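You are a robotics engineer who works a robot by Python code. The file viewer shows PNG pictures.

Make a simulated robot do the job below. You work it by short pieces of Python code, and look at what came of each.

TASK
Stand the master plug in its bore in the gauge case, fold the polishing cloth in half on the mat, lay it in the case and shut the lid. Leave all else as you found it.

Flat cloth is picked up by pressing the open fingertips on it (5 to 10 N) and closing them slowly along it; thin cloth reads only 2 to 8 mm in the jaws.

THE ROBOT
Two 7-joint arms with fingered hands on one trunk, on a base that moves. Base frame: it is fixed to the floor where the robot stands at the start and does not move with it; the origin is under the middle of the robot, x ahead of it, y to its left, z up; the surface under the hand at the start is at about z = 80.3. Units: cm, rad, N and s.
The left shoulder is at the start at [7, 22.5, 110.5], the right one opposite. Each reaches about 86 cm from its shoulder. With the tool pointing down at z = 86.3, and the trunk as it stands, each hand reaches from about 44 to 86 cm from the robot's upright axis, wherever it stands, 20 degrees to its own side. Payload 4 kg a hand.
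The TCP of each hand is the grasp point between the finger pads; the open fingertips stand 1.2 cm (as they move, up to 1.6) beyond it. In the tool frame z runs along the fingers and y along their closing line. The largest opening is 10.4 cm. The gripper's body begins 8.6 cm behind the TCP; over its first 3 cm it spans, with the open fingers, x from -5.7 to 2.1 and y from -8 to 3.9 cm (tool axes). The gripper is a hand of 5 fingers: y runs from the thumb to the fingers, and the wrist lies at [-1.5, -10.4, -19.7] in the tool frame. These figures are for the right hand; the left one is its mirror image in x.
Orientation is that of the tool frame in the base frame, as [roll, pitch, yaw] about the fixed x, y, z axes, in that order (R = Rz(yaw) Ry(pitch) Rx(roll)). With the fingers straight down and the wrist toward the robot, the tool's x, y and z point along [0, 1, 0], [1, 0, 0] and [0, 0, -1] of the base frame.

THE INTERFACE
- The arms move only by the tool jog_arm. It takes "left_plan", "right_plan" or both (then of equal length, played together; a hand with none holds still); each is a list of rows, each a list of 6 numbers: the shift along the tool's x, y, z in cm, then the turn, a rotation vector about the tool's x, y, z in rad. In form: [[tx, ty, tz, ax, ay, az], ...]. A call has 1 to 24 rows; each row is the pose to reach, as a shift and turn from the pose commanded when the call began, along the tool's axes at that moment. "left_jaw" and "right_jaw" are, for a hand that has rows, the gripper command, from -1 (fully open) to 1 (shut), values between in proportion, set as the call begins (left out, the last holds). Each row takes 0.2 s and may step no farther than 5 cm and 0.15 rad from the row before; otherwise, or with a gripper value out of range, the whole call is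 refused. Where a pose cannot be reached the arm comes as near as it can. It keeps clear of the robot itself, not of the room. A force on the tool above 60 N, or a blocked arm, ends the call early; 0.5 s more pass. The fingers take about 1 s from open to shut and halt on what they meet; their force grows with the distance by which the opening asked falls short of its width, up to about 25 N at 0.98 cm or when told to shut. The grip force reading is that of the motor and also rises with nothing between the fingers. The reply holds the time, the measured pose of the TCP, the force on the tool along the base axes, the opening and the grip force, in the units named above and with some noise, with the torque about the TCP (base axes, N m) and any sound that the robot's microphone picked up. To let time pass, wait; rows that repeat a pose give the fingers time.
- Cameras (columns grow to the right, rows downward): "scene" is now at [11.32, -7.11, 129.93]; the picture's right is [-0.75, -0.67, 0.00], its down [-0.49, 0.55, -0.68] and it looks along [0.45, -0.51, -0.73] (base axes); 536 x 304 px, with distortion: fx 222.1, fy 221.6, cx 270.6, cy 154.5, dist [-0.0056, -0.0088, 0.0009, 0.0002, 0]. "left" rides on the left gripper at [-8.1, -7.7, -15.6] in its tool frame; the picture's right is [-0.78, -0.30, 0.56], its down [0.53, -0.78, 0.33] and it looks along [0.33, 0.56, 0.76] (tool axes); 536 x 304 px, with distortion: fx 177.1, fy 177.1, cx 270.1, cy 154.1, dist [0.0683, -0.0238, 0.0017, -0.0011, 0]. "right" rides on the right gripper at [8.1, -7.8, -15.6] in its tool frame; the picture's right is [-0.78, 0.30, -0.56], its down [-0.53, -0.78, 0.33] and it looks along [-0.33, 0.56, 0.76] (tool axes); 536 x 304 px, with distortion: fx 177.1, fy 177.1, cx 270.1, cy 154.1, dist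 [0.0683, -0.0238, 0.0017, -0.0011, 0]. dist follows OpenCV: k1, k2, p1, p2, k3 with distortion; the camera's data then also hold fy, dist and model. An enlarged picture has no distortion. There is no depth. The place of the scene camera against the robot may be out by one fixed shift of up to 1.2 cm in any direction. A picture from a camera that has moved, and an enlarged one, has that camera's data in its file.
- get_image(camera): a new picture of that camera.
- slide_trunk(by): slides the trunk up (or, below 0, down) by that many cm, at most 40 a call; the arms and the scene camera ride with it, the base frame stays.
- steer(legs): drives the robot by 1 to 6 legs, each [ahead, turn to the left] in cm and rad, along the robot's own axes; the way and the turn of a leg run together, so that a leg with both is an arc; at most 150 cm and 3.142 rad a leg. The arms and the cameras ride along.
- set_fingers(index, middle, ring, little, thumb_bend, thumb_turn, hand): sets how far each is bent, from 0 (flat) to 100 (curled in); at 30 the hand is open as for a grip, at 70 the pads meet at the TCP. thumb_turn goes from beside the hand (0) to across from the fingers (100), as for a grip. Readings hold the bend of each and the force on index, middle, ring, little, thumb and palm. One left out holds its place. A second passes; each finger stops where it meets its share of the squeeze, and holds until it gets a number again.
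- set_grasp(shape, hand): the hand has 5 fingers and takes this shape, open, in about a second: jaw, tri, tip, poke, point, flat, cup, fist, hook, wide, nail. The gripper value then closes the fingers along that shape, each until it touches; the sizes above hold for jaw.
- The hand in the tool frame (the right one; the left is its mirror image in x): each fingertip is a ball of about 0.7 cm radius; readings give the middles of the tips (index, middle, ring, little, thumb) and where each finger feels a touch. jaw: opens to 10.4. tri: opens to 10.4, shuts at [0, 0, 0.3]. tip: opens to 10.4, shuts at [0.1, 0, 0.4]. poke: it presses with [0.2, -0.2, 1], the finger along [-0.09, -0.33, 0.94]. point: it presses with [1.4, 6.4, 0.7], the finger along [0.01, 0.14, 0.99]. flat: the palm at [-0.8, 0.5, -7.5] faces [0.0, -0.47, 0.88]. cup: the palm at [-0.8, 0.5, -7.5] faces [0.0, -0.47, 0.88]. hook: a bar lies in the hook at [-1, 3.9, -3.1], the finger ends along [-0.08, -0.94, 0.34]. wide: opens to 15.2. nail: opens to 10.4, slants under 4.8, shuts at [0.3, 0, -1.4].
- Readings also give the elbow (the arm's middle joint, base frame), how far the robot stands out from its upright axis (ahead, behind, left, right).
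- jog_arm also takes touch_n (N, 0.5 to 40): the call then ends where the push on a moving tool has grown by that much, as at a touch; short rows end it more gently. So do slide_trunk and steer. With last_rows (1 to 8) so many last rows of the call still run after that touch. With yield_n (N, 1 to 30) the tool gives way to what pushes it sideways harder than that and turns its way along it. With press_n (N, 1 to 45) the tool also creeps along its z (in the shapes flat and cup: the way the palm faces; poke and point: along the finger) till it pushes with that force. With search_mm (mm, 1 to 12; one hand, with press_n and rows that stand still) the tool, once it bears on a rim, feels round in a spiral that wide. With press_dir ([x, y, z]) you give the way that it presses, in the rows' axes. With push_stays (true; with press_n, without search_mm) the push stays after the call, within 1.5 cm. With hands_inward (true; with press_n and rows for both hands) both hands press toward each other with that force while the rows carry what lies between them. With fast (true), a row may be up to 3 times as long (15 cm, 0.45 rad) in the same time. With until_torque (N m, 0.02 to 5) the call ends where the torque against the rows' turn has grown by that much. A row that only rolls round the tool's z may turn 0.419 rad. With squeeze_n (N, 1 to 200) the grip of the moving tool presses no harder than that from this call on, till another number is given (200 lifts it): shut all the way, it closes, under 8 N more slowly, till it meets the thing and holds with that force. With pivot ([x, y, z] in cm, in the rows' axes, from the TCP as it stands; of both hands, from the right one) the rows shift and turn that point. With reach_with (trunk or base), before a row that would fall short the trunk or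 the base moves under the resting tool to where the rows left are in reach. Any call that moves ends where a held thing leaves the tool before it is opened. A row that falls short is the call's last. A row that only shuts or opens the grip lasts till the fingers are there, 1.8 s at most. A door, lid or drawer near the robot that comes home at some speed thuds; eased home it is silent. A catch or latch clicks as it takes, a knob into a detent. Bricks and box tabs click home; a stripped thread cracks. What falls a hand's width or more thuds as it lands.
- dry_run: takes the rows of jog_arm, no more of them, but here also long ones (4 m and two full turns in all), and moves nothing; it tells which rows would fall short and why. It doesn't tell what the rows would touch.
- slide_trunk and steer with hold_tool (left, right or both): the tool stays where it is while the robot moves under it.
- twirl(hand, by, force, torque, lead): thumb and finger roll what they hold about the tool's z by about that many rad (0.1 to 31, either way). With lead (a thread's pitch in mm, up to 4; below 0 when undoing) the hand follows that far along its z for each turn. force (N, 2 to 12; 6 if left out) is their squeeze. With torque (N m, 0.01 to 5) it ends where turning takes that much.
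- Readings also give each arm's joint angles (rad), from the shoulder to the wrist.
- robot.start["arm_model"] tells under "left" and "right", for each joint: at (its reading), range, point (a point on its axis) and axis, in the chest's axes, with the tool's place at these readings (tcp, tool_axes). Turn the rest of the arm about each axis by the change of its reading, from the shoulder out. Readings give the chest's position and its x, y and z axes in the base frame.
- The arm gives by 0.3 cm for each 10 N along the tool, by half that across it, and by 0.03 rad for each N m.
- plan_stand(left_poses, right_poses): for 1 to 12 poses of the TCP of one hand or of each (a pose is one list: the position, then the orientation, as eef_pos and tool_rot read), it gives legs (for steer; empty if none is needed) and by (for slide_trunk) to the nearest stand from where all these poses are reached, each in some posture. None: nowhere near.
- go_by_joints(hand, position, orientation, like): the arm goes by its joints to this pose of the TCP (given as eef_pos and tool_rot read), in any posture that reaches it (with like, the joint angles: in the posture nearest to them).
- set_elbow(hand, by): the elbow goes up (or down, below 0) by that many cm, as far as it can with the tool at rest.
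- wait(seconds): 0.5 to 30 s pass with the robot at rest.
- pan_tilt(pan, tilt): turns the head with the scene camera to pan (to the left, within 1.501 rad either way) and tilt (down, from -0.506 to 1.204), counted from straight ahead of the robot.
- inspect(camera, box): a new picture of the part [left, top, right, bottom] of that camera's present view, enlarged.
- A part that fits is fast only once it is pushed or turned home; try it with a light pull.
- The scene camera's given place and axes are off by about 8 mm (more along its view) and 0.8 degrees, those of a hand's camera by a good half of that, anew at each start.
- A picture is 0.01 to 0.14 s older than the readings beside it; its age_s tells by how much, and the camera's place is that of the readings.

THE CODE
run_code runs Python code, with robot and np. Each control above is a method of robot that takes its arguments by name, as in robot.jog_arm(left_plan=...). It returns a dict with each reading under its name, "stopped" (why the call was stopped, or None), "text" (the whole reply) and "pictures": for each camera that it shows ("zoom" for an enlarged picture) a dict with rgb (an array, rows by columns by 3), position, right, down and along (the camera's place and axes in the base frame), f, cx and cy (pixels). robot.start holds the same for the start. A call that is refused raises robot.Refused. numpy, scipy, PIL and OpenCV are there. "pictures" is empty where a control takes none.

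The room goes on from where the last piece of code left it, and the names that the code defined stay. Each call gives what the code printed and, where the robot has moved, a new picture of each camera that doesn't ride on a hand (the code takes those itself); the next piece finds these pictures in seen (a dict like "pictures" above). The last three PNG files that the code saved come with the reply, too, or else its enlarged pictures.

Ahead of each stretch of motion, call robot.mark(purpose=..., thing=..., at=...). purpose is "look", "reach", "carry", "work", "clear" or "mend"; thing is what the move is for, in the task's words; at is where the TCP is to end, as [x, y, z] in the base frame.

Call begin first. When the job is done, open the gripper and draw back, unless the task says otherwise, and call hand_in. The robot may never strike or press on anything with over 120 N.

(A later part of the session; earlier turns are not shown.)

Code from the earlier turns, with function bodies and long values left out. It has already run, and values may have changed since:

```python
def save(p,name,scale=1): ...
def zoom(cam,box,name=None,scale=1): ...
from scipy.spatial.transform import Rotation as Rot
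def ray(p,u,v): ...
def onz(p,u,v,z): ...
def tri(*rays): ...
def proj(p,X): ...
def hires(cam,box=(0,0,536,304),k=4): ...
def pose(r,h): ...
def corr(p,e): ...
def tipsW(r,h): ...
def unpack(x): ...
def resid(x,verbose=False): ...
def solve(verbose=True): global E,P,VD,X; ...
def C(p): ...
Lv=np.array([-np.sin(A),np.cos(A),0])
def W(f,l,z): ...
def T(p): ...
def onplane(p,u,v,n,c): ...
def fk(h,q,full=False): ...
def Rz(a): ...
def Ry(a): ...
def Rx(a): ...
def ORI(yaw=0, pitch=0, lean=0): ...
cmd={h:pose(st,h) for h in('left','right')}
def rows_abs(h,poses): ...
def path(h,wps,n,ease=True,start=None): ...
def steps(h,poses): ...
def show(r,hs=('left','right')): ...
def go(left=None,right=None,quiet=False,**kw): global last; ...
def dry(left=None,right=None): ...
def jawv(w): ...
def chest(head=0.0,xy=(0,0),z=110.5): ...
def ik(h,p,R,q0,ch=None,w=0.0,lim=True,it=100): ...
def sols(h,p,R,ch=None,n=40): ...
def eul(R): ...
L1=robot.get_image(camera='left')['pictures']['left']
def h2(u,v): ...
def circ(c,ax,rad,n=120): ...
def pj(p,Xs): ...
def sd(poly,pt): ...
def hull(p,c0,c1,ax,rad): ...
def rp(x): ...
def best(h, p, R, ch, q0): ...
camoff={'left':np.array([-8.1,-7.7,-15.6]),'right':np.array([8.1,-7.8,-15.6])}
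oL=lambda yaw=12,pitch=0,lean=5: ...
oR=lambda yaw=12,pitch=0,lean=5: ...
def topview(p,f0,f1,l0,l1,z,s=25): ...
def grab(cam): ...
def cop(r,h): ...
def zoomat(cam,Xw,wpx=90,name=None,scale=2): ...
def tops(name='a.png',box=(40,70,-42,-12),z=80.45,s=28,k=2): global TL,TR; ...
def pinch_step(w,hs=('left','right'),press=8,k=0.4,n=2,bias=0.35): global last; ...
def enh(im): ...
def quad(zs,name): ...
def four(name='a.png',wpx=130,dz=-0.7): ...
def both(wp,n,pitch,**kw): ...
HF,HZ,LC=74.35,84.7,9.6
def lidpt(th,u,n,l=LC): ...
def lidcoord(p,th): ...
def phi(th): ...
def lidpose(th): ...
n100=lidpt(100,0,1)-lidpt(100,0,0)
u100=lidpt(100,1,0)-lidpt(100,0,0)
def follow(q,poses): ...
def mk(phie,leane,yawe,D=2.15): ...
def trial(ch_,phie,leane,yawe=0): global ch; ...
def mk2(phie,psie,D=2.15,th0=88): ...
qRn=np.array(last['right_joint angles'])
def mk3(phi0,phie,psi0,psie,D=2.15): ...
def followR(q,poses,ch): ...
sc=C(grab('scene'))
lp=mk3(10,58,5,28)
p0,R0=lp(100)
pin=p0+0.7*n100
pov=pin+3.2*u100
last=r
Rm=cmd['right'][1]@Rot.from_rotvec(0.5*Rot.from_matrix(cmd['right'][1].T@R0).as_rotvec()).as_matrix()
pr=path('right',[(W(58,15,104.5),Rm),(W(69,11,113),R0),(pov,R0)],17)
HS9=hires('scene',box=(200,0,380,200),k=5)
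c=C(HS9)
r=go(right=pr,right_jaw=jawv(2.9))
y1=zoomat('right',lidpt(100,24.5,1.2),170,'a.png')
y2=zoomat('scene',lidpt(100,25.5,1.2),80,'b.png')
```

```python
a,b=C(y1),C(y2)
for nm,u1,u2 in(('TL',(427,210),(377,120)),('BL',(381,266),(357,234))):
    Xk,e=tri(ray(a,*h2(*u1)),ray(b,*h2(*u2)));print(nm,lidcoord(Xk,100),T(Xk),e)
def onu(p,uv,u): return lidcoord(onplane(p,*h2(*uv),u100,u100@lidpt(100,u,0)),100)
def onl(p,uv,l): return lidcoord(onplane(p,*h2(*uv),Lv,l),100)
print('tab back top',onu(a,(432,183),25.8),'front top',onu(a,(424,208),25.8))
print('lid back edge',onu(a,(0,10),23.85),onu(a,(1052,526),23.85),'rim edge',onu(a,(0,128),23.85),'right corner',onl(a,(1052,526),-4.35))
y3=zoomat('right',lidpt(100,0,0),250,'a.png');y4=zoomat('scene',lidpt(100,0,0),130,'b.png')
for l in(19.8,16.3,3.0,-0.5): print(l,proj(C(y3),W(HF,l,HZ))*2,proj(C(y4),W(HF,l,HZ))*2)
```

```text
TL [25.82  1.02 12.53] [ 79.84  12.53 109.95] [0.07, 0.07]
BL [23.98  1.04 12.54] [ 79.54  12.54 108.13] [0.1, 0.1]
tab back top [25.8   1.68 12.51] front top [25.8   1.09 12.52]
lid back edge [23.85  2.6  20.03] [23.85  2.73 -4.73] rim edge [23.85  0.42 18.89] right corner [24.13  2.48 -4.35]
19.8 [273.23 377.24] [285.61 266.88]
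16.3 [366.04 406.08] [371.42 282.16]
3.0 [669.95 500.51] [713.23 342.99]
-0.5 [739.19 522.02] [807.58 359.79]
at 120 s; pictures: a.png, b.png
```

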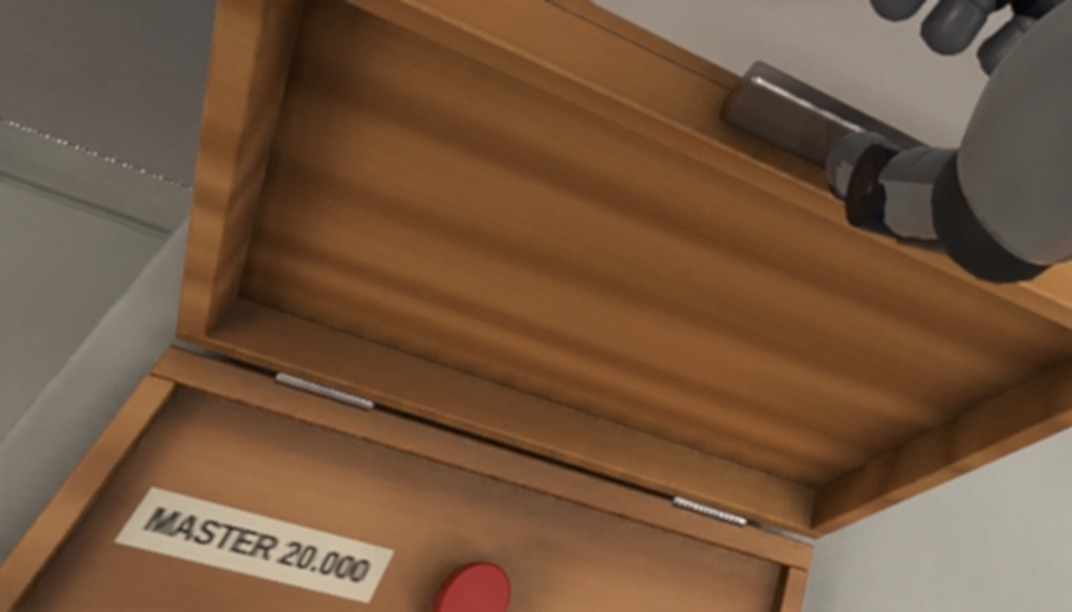

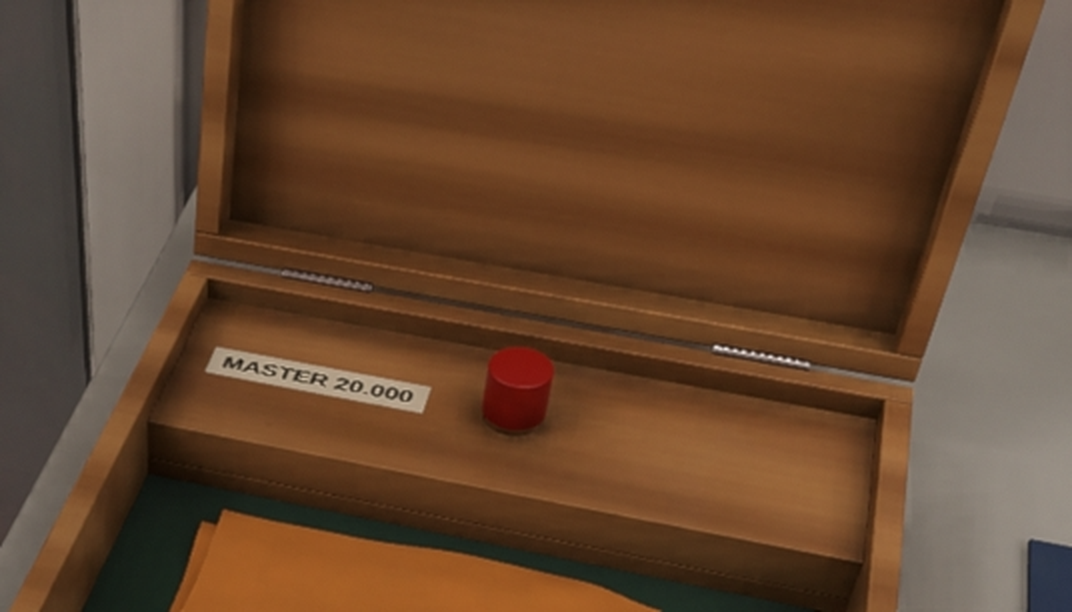

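```python
def lp(th,phi0=10,phie=58,psi0=5,psie=28,D=2.2):
    ph=float(np.interp(th,[0,40,80,100],[phie,phie*0.64,phi0+3,phi0]));ps=float(np.interp(th,[0,78,100],[psie,psi0,psi0]))
    n=lidpt(th,0,1)-lidpt(th,0,0)
    R=Rot.from_rotvec(np.radians(ps)*n).as_matrix()@ORI(0,ph,0)
    a=lidpt(th,25.15,2.45,LC-.25)-R@np.array([-.25,2.2,.38]);b=lidpt(th,25.15,0.2)-R@np.array([0,-D,.3])
    w=np.clip((86-th)/18,0,1);w=w*w*(3-2*w)
    return (1-w)*a+w*b,R
p0,R0=lp(100);pin=p0+0.65*n100
pr=[(pin+u*u100,R0) for u in(2.6,1.8,0.9,0.25,0.0)]+[(p0+0.3*n100,R0)]+[lp(t) for t in(99.7,98.3,96.2,93.5,90.5,87.3,84,80.5,77,73.5,70.3,67.8,66)]
print(steps('right',pr))
robot.mark(purpose='work',thing='lid',at=[float(a) for a in lp(0)[0]])
r=go(right=pr)
print(np.array([lidcoord(x,66) for x in tipsW(r,'right')]))
y1=zoomat('right',lidpt(66,24.5,1.2),170,'a.png');y2=zoomat('scene',lidpt(66,15,1.2),220,'b.png')
for nm,pt in dict(TL=(25.85,1.0,12.55),BL=(23.95,1.0,12.55)).items(): print(nm,proj(C(y1),lidpt(66,*pt))*2)
```

```text
(np.float64(1.4103827944880607), np.float64(0.04118681079542551))
t 123.9 stopped None
right T [ 66.44   9.71 108.72] base [ 66.7   -7.7  108.72] rot [2.766, -0.136, 1.374] F [-0.22  0.05  0.4 ] tq [0.0, 0.01, -0.02] w 3.15 gf 0.1 ff [0.0, 0.0, 0.0, 0.0, 0.4, 0.1] q [1.609, 0.497, -1.237, 1.691, 0.654, -1.588, 1.335] elb [38.67, -35.0, 112.08]
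  > right_touch: [-, -, -, -, [-0.02, -1.6, 0.27]]
  > right joints allow a turn about the tool's z of: [2.094, -2.793]
[[24.68  4.68 10.36]
 [24.49  4.71  8.77]
 [24.65  4.7   6.98]
 [25.68  4.97  5.4 ]
 [25.03  0.28  9.67]]
TL [400.04 221.97]
BL [364.93 250.9 ]
at 124 s; pictures: scene, a.png, b.png
```

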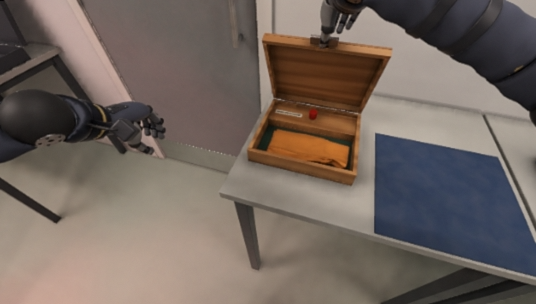

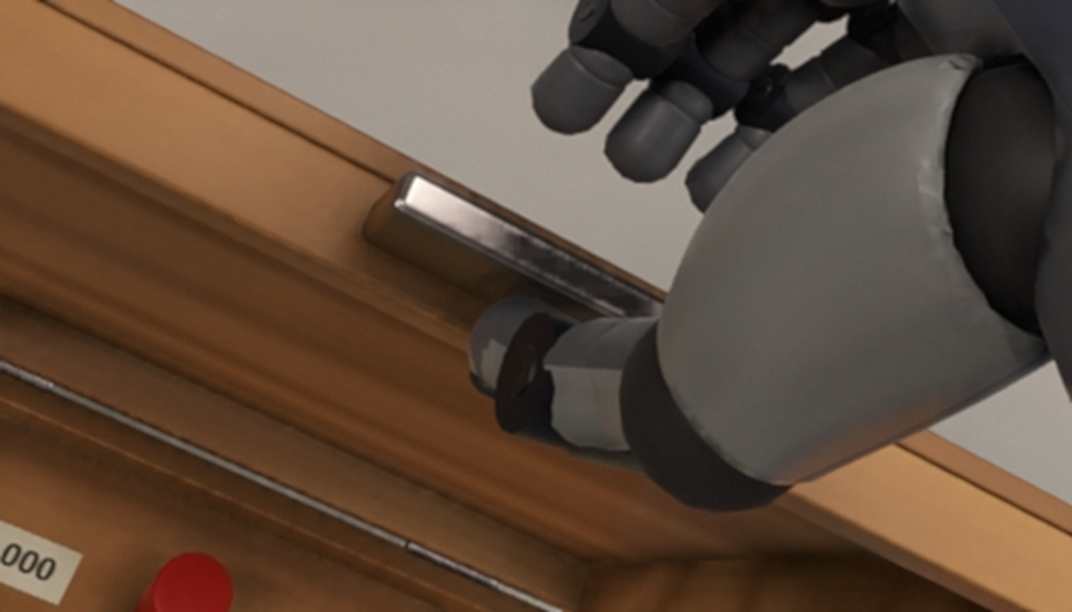

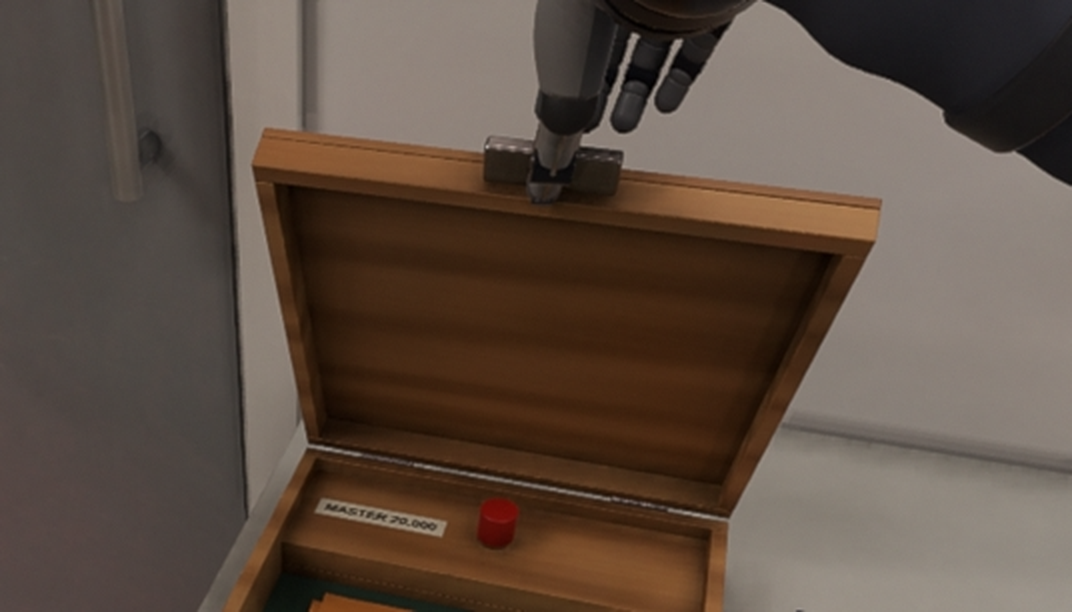

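```python
ths=[64.5,62,58.8,55.2,51.4,47.4,43.4,39.4,35.4,31.4,27.4,23.5,19.8,16.3,13,10,7.5,5.3,3.5,2.1,1.0,0.1,-0.7,-1.5]
pr=[lp(t) for t in ths]
print(steps('right',pr));d=dry(right=pr)
if 'short' not in d['text']:
    r=go(right=pr)
    print(np.array([lidcoord(x,0) for x in tipsW(r,'right')]))
    y1=zoomat('right',lidpt(0,24.5,0.5),200,'a.png');y2=zoomat('scene',lidpt(0,15,1.2),200,'b.png')
```

```text
(np.float64(1.7567695993407448), np.float64(0.048175315474465706))
every row is in reach
right fingertips at the last pose, as now bent (base frame): [[52.3, -2.2, 87.9], [52.7, -3.8, 87.9], [52.8, -5.6, 88.1], [52.2, -7.1, 88.9], [50.1, -3.4, 84.1]]
t 129.1 stopped None
right T [50.11 10.1  86.18] base [51.02 -3.12 86.18] rot [2.131, 0.013, 1.799] F [ 0.19  0.05 -2.1 ] tq [0.01, -0.04, 0.0] w 2.92 gf 0.1 ff [0.1, 0.0, 0.0, 0.0, 0.6, 0.0] q [1.122, 0.623, -1.953, 2.161, -0.782, -1.553, 1.843] elb [33.65, -38.64, 97.6]
  > right_touch: [-, -, -, -, [-0.1, -2.02, -1.21]]
  > right joints allow a turn about the tool's z of: [1.92, -2.094]
  > heard: thud
[[23.15  3.05 11.35]
 [22.43  3.13  9.92]
 [21.94  3.35  8.21]
 [22.14  4.21  6.52]
 [25.08 -0.57  9.64]]
at 129 s; pictures: scene, a.png, b.png
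```

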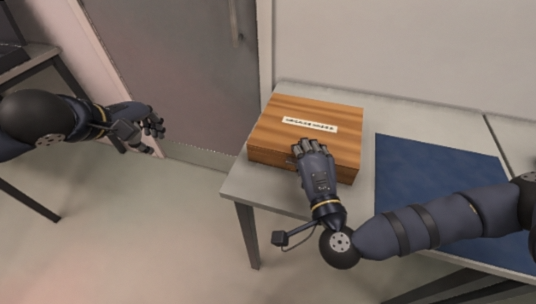

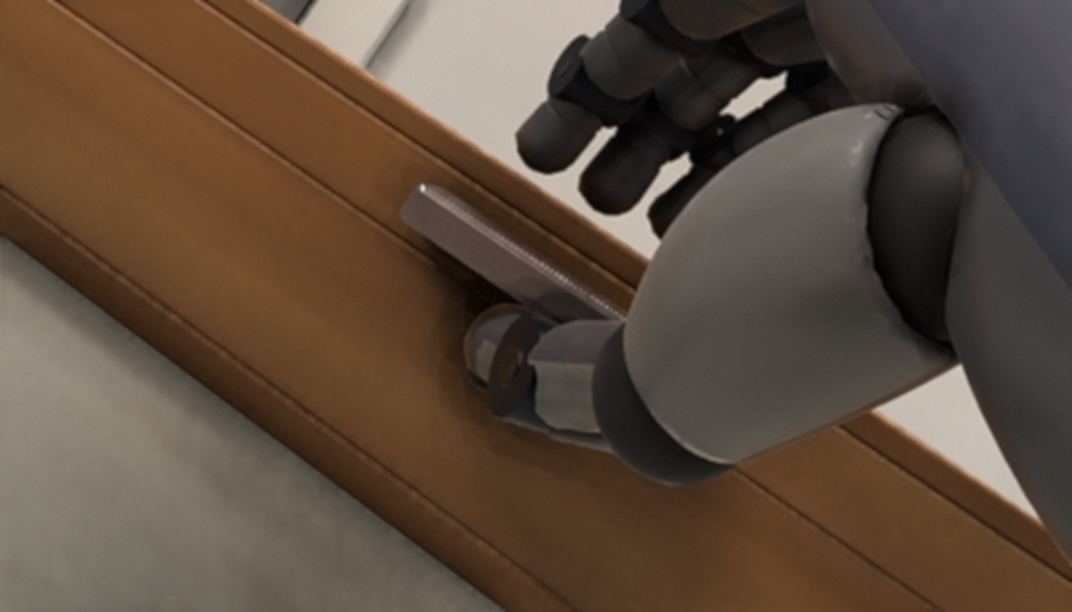

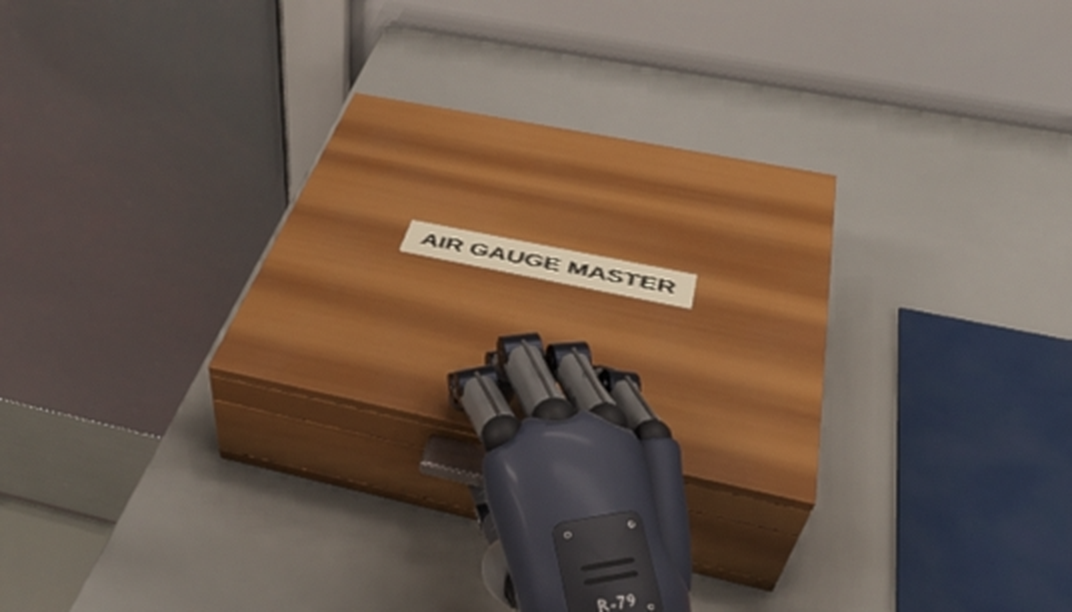

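```python
print(last['text'])
y1=zoomat('right',W(50.45,17,84.6),90,'a.png');y2=zoomat('scene',W(50.45,20,84.6),50,'b.png');R9=grab('right');save(R9,'c.png',2)
```

```text
t: 129.1
left_eef_pos: [49.83, 29.81, 91.82]
left_tool_rot: [2.983, -0.029, 1.415]
left_force: [-0.1, -0.7, -0.7]
left_wrist_torque: [-0.01, 0.02, -0.01]
left_gripper_width: 2.79
left_finger_force: 0.0
left_shape: jaw
left_bend: [60.0, 60.0, 60.0, 60.0, 60.0, 100.0]
left_finger forces: [0.1, 0.1, 0.0, 0.0, 0.1, 0.0]
left_fingertips: [[-0.6, 1.94, 0.38], [1.07, 2.11, 0.46], [2.75, 2.03, -0.01], [4.21, 2.29, -1.21], [0.01, -2.04, 0.3]]
left_joint angles: [1.602, 1.319, -1.634, 2.211, -2.196, 0.972, -2.258]
left_elbow: [14.54, 54.94, 110.73]
right_eef_pos: [51.02, -3.12, 86.18]
right_tool_rot: [2.131, 0.013, 1.799]
right_force: [0.2, 0.0, -2.1]
right_wrist_torque: [0.01, -0.04, 0.0]
right_gripper_width: 2.92
right_finger_force: 0.1
right_shape: jaw
right_bend: [59.0, 59.0, 59.0, 59.0, 59.0, 100.0]
right_finger forces: [0.1, 0.0, 0.0, 0.0, 0.6, 0.0]
right_fingertips: [[0.57, 2.16, 0.47], [-1.03, 2.19, 0.42], [-2.78, 2.16, 0.0], [-4.19, 2.36, -1.27], [0.01, -2.24, 0.28]]
right_touch: [-, -, -, -, [-0.1, -2.02, -1.21]]
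right_joint angles: [1.122, 0.623, -1.953, 2.161, -0.782, -1.553, 1.843]
right_elbow: [33.65, -38.64, 97.6]
right joints allow a turn about the tool's z of: [1.92, -2.094]
trunk travel left (down, up): [-60.0, 34.0]
robot x, y, heading: [0.19, 0.01, 0.046]
stands out: [56.7, 27.0, 60.8, 47.5]
chest position: [0.03, -0.02, 110.49]
chest axes: [[0.999, 0.045, -0.0001], [-0.045, 0.999, -0.0001], [0.0001, 0.0001, 1.0]]
head pan, tilt: [0.0, 0.848]
heard: thud
at 129 s; pictures: a.png, b.png, c.png
```

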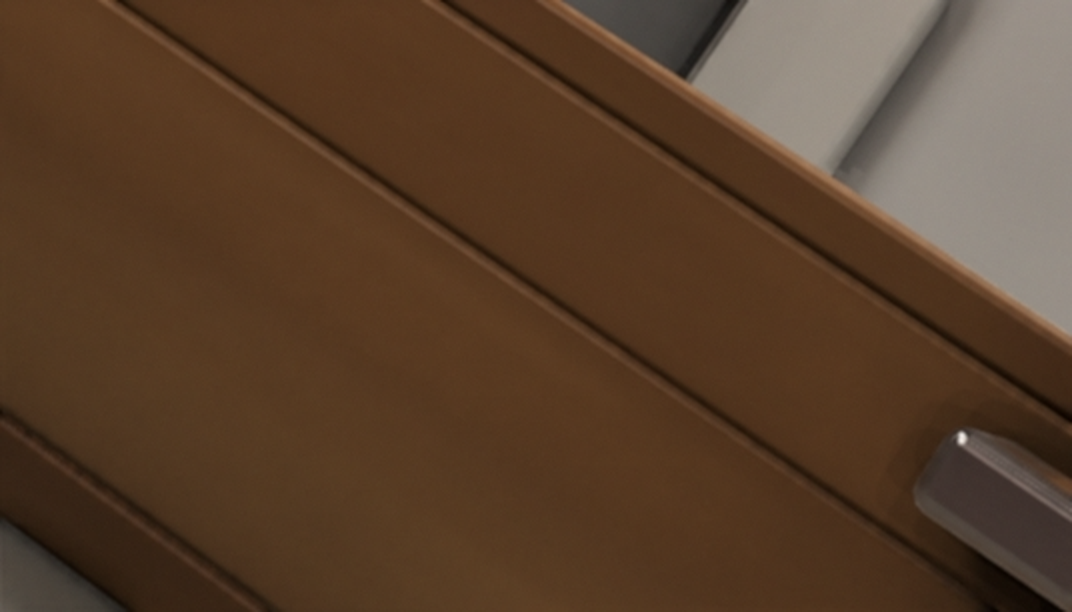

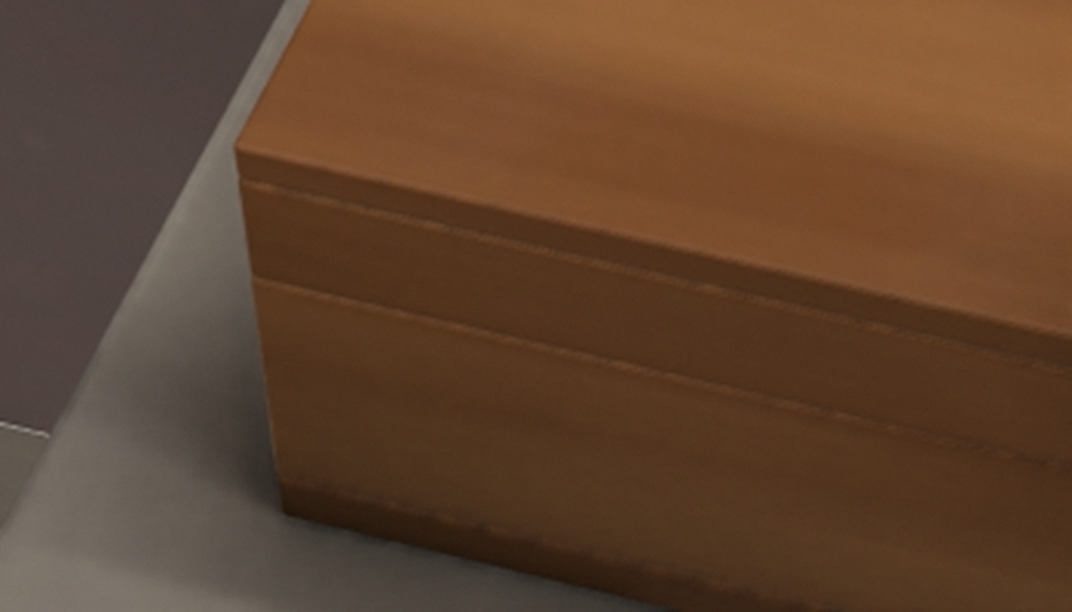

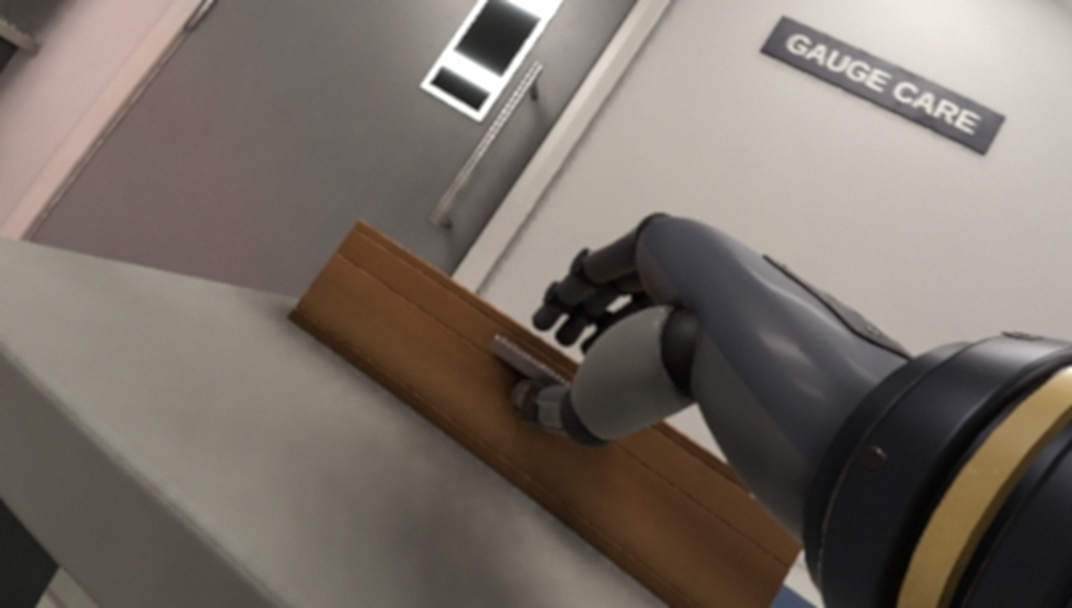

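```python
p,R=cmd['right']
pr1=[(p+W(-0.5,-0.1,-0.1),R),(p+W(-1.5,-0.4,-0.05),R),(p+W(-2.6,-0.9,0.4),R),(p+W(-3.4,-1.7,1.8),R),(p+W(-3.7,-2.8,3.6),R)]
end=(W(50,-14,98),ORI(20,10,0))
pr2=path('right',[end],10,start=pr1[-1])
d=dry(right=pr1+pr2)
if 'short' not in d['text']:
    robot.mark(purpose='clear',thing='lid',at=[float(a) for a in end[0]])
    r=go(right=pr1)
    r=go(right=pr2,left=[cmd['left']]*10,right_jaw=-1,left_jaw=-1)
    HSF=hires('scene',box=(190,60,536,304),k=3);save(HSF,'a.png')
    y2=zoomat('scene',W(52,9.6,84.6),150,'b.png')
```

```text
right hand would fall short: row 8, 9, 10, 11, 12, 13, 14, 15 (row 8: joint 4 at its end (1 is at the shoulder); short by 1.3 cm and 0.052 rad; another posture of the arm reaches the last pose; with reach_with the robot looks for a place from which the rows are in reach)
right fingertips at the last pose, as now bent (base frame): [[47.0, -25.6, 97.9], [47.1, -27.3, 98.0], [47.2, -28.9, 98.5], [47.3, -30.3, 99.8], [42.7, -26.6, 97.3]]
at 129 s; pictures: scene
```

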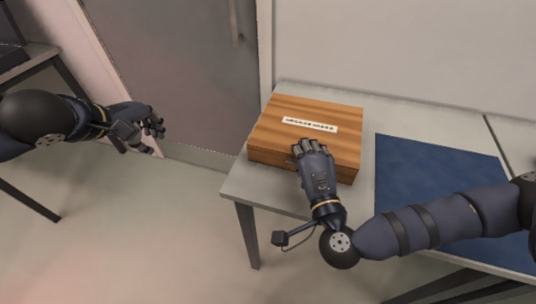

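```python
pr1=[(p+W(-0.5,-0.1,-0.1),R),(p+W(-1.5,-0.3,-0.05),R),(p+W(-2.5,-0.5,0.4),R),(p+W(-3.0,-0.7,1.8),R),(p+W(-2.8,-0.9,3.6),R)]
ok=False
for end in [(W(54,2,100),ORI(22,18,0)),(W(55,6,100),ORI(22,22,0)),(W(57,6,101),ORI(22,25,0))]:
    pr2=path('right',[end],9,start=pr1[-1])
    d=dry(right=pr1+pr2)
    if 'short' not in d['text']: ok=True;break
if ok:
    robot.mark(purpose='clear',thing='lid',at=[float(a) for a in end[0]])
    r=go(right=pr1)
    r=go(right=pr2,left=[cmd['left']]*9,right_jaw=-1,left_jaw=-1)
    HSF=hires('scene',box=(190,60,536,304),k=3);save(HSF,'a.png')
    y2=zoomat('scene',W(52,9.6,84.6),150,'b.png');save(grab('right'),'c.png',2)
```

```text
every row is in reach
right fingertips at the last pose, as now bent (base frame): [[54.9, -11.1, 100.1], [55.1, -12.8, 100.3], [55.2, -14.4, 100.9], [55.2, -15.7, 102.3], [50.8, -12.3, 99.0]]
t 130.5 stopped None
right T [47.13  9.24 89.81] base [47.92 -3.19 89.81] rot [2.132, 0.013, 1.801] F [-0.2   0.36 -0.2 ] tq [-0.01, 0.0, 0.01] w 3.02 gf 0.1 ff [0.1, 0.1, 0.0, 0.0, 0.1, 0.0] q [1.152, 0.635, -1.941, 2.316, -0.75, -1.641, 1.74] elb [33.75, -39.09, 98.83]
  > right joints allow a turn about the tool's z of: [1.745, -2.269]
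t 132.8 stopped None
left T [40.49 41.63 91.81] base [49.83 29.82 91.81] rot [2.983, -0.029, 1.415] F [-0.15  0.17 -0.8 ] tq [0.0, 0.0, 0.0] w 9.87 gf 0.1 ff [0.0, 0.0, 0.0, 0.0, 0.0, 0.1] q [1.604, 1.319, -1.632, 2.211, -2.192, 0.974, -2.26] elb [14.76, 55.04, 111.0]
right T [54.13  2.17 99.85] base [ 52.87 -11.82  99.85] rot [2.848, 0.117, 1.679] F [0.21 0.37 0.1 ] tq [-0.01, -0.03, -0.02] w 9.57 gf 0.0 ff [0.0, 0.1, 0.0, 0.0, 0.1, 0.0] q [1.635, 0.817, -1.44, 2.258, 0.78, -1.557, 1.281] elb [33.05, -44.1, 112.36]
  > left joints allow a turn about the tool's z of: [0.349, -5.585]
  > right joints allow a turn about the tool's z of: [1.745, -4.189]
at 139 s; pictures: scene, a.png, b.png, c.png
```

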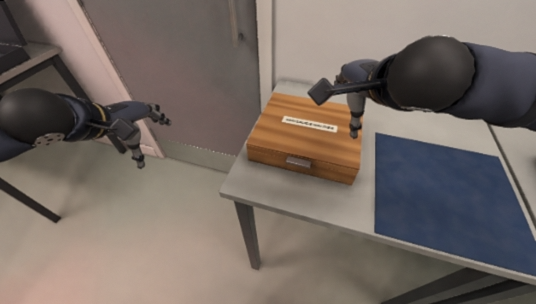

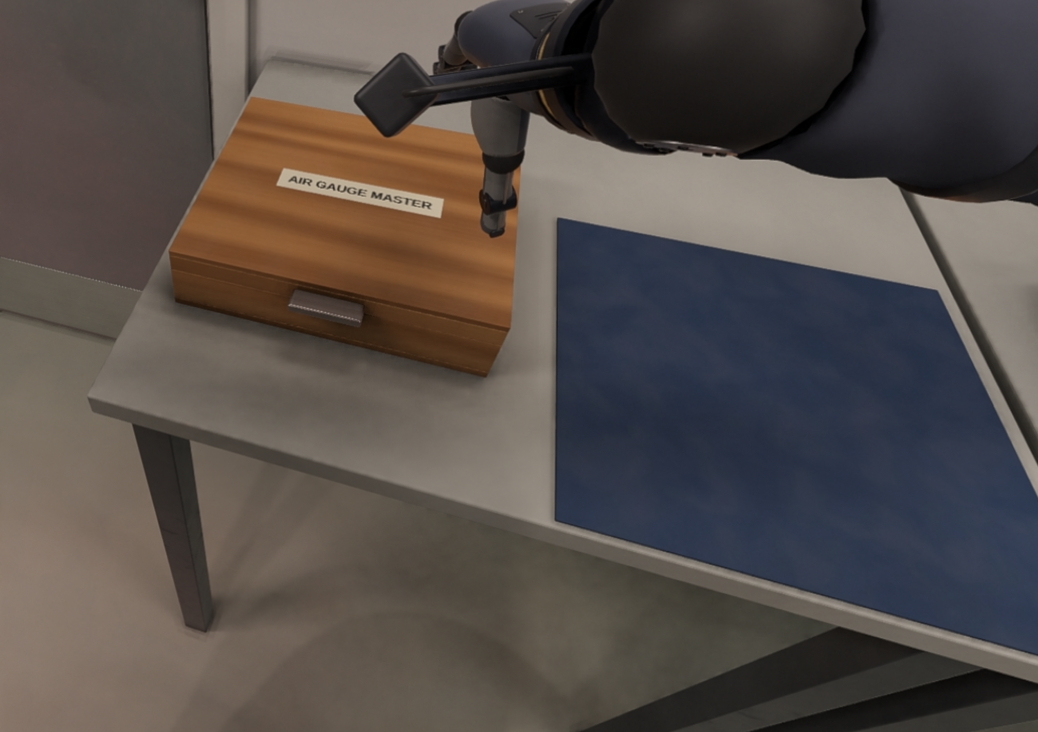

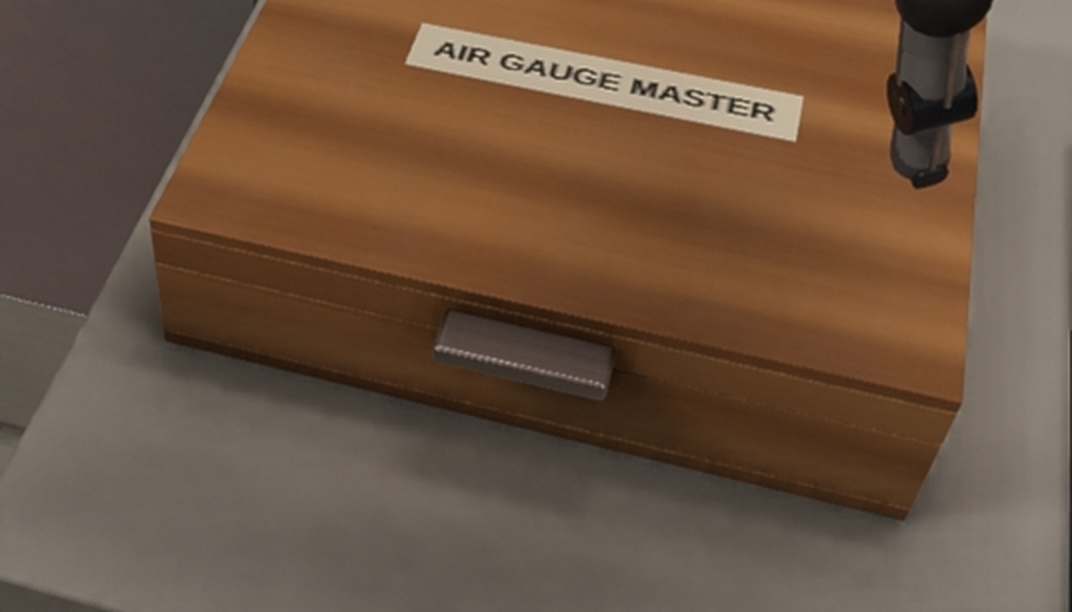

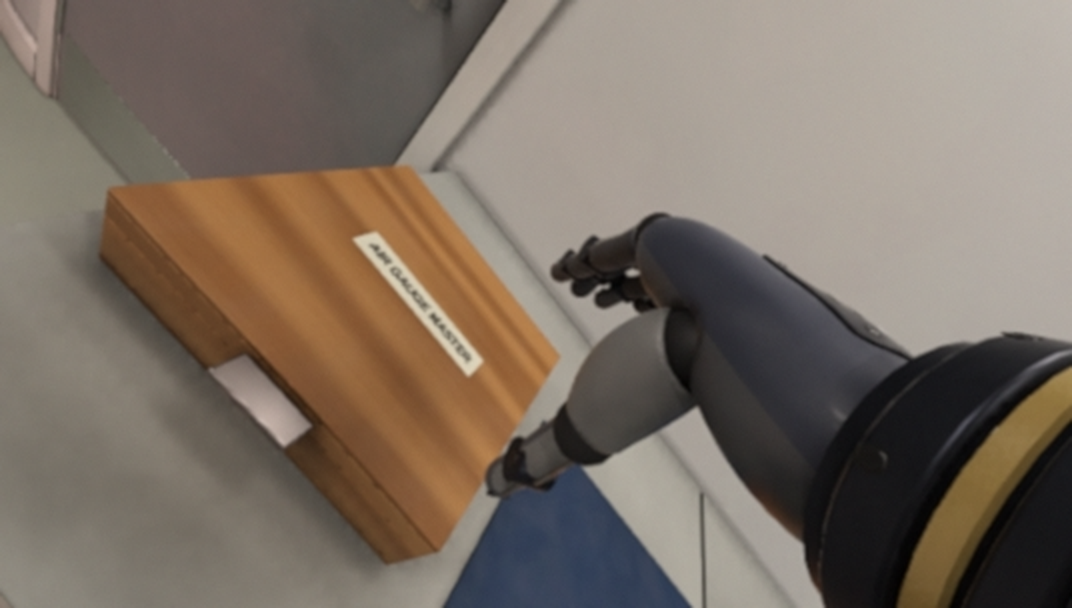

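Request:
hand_in()

```text
Handed in.
```

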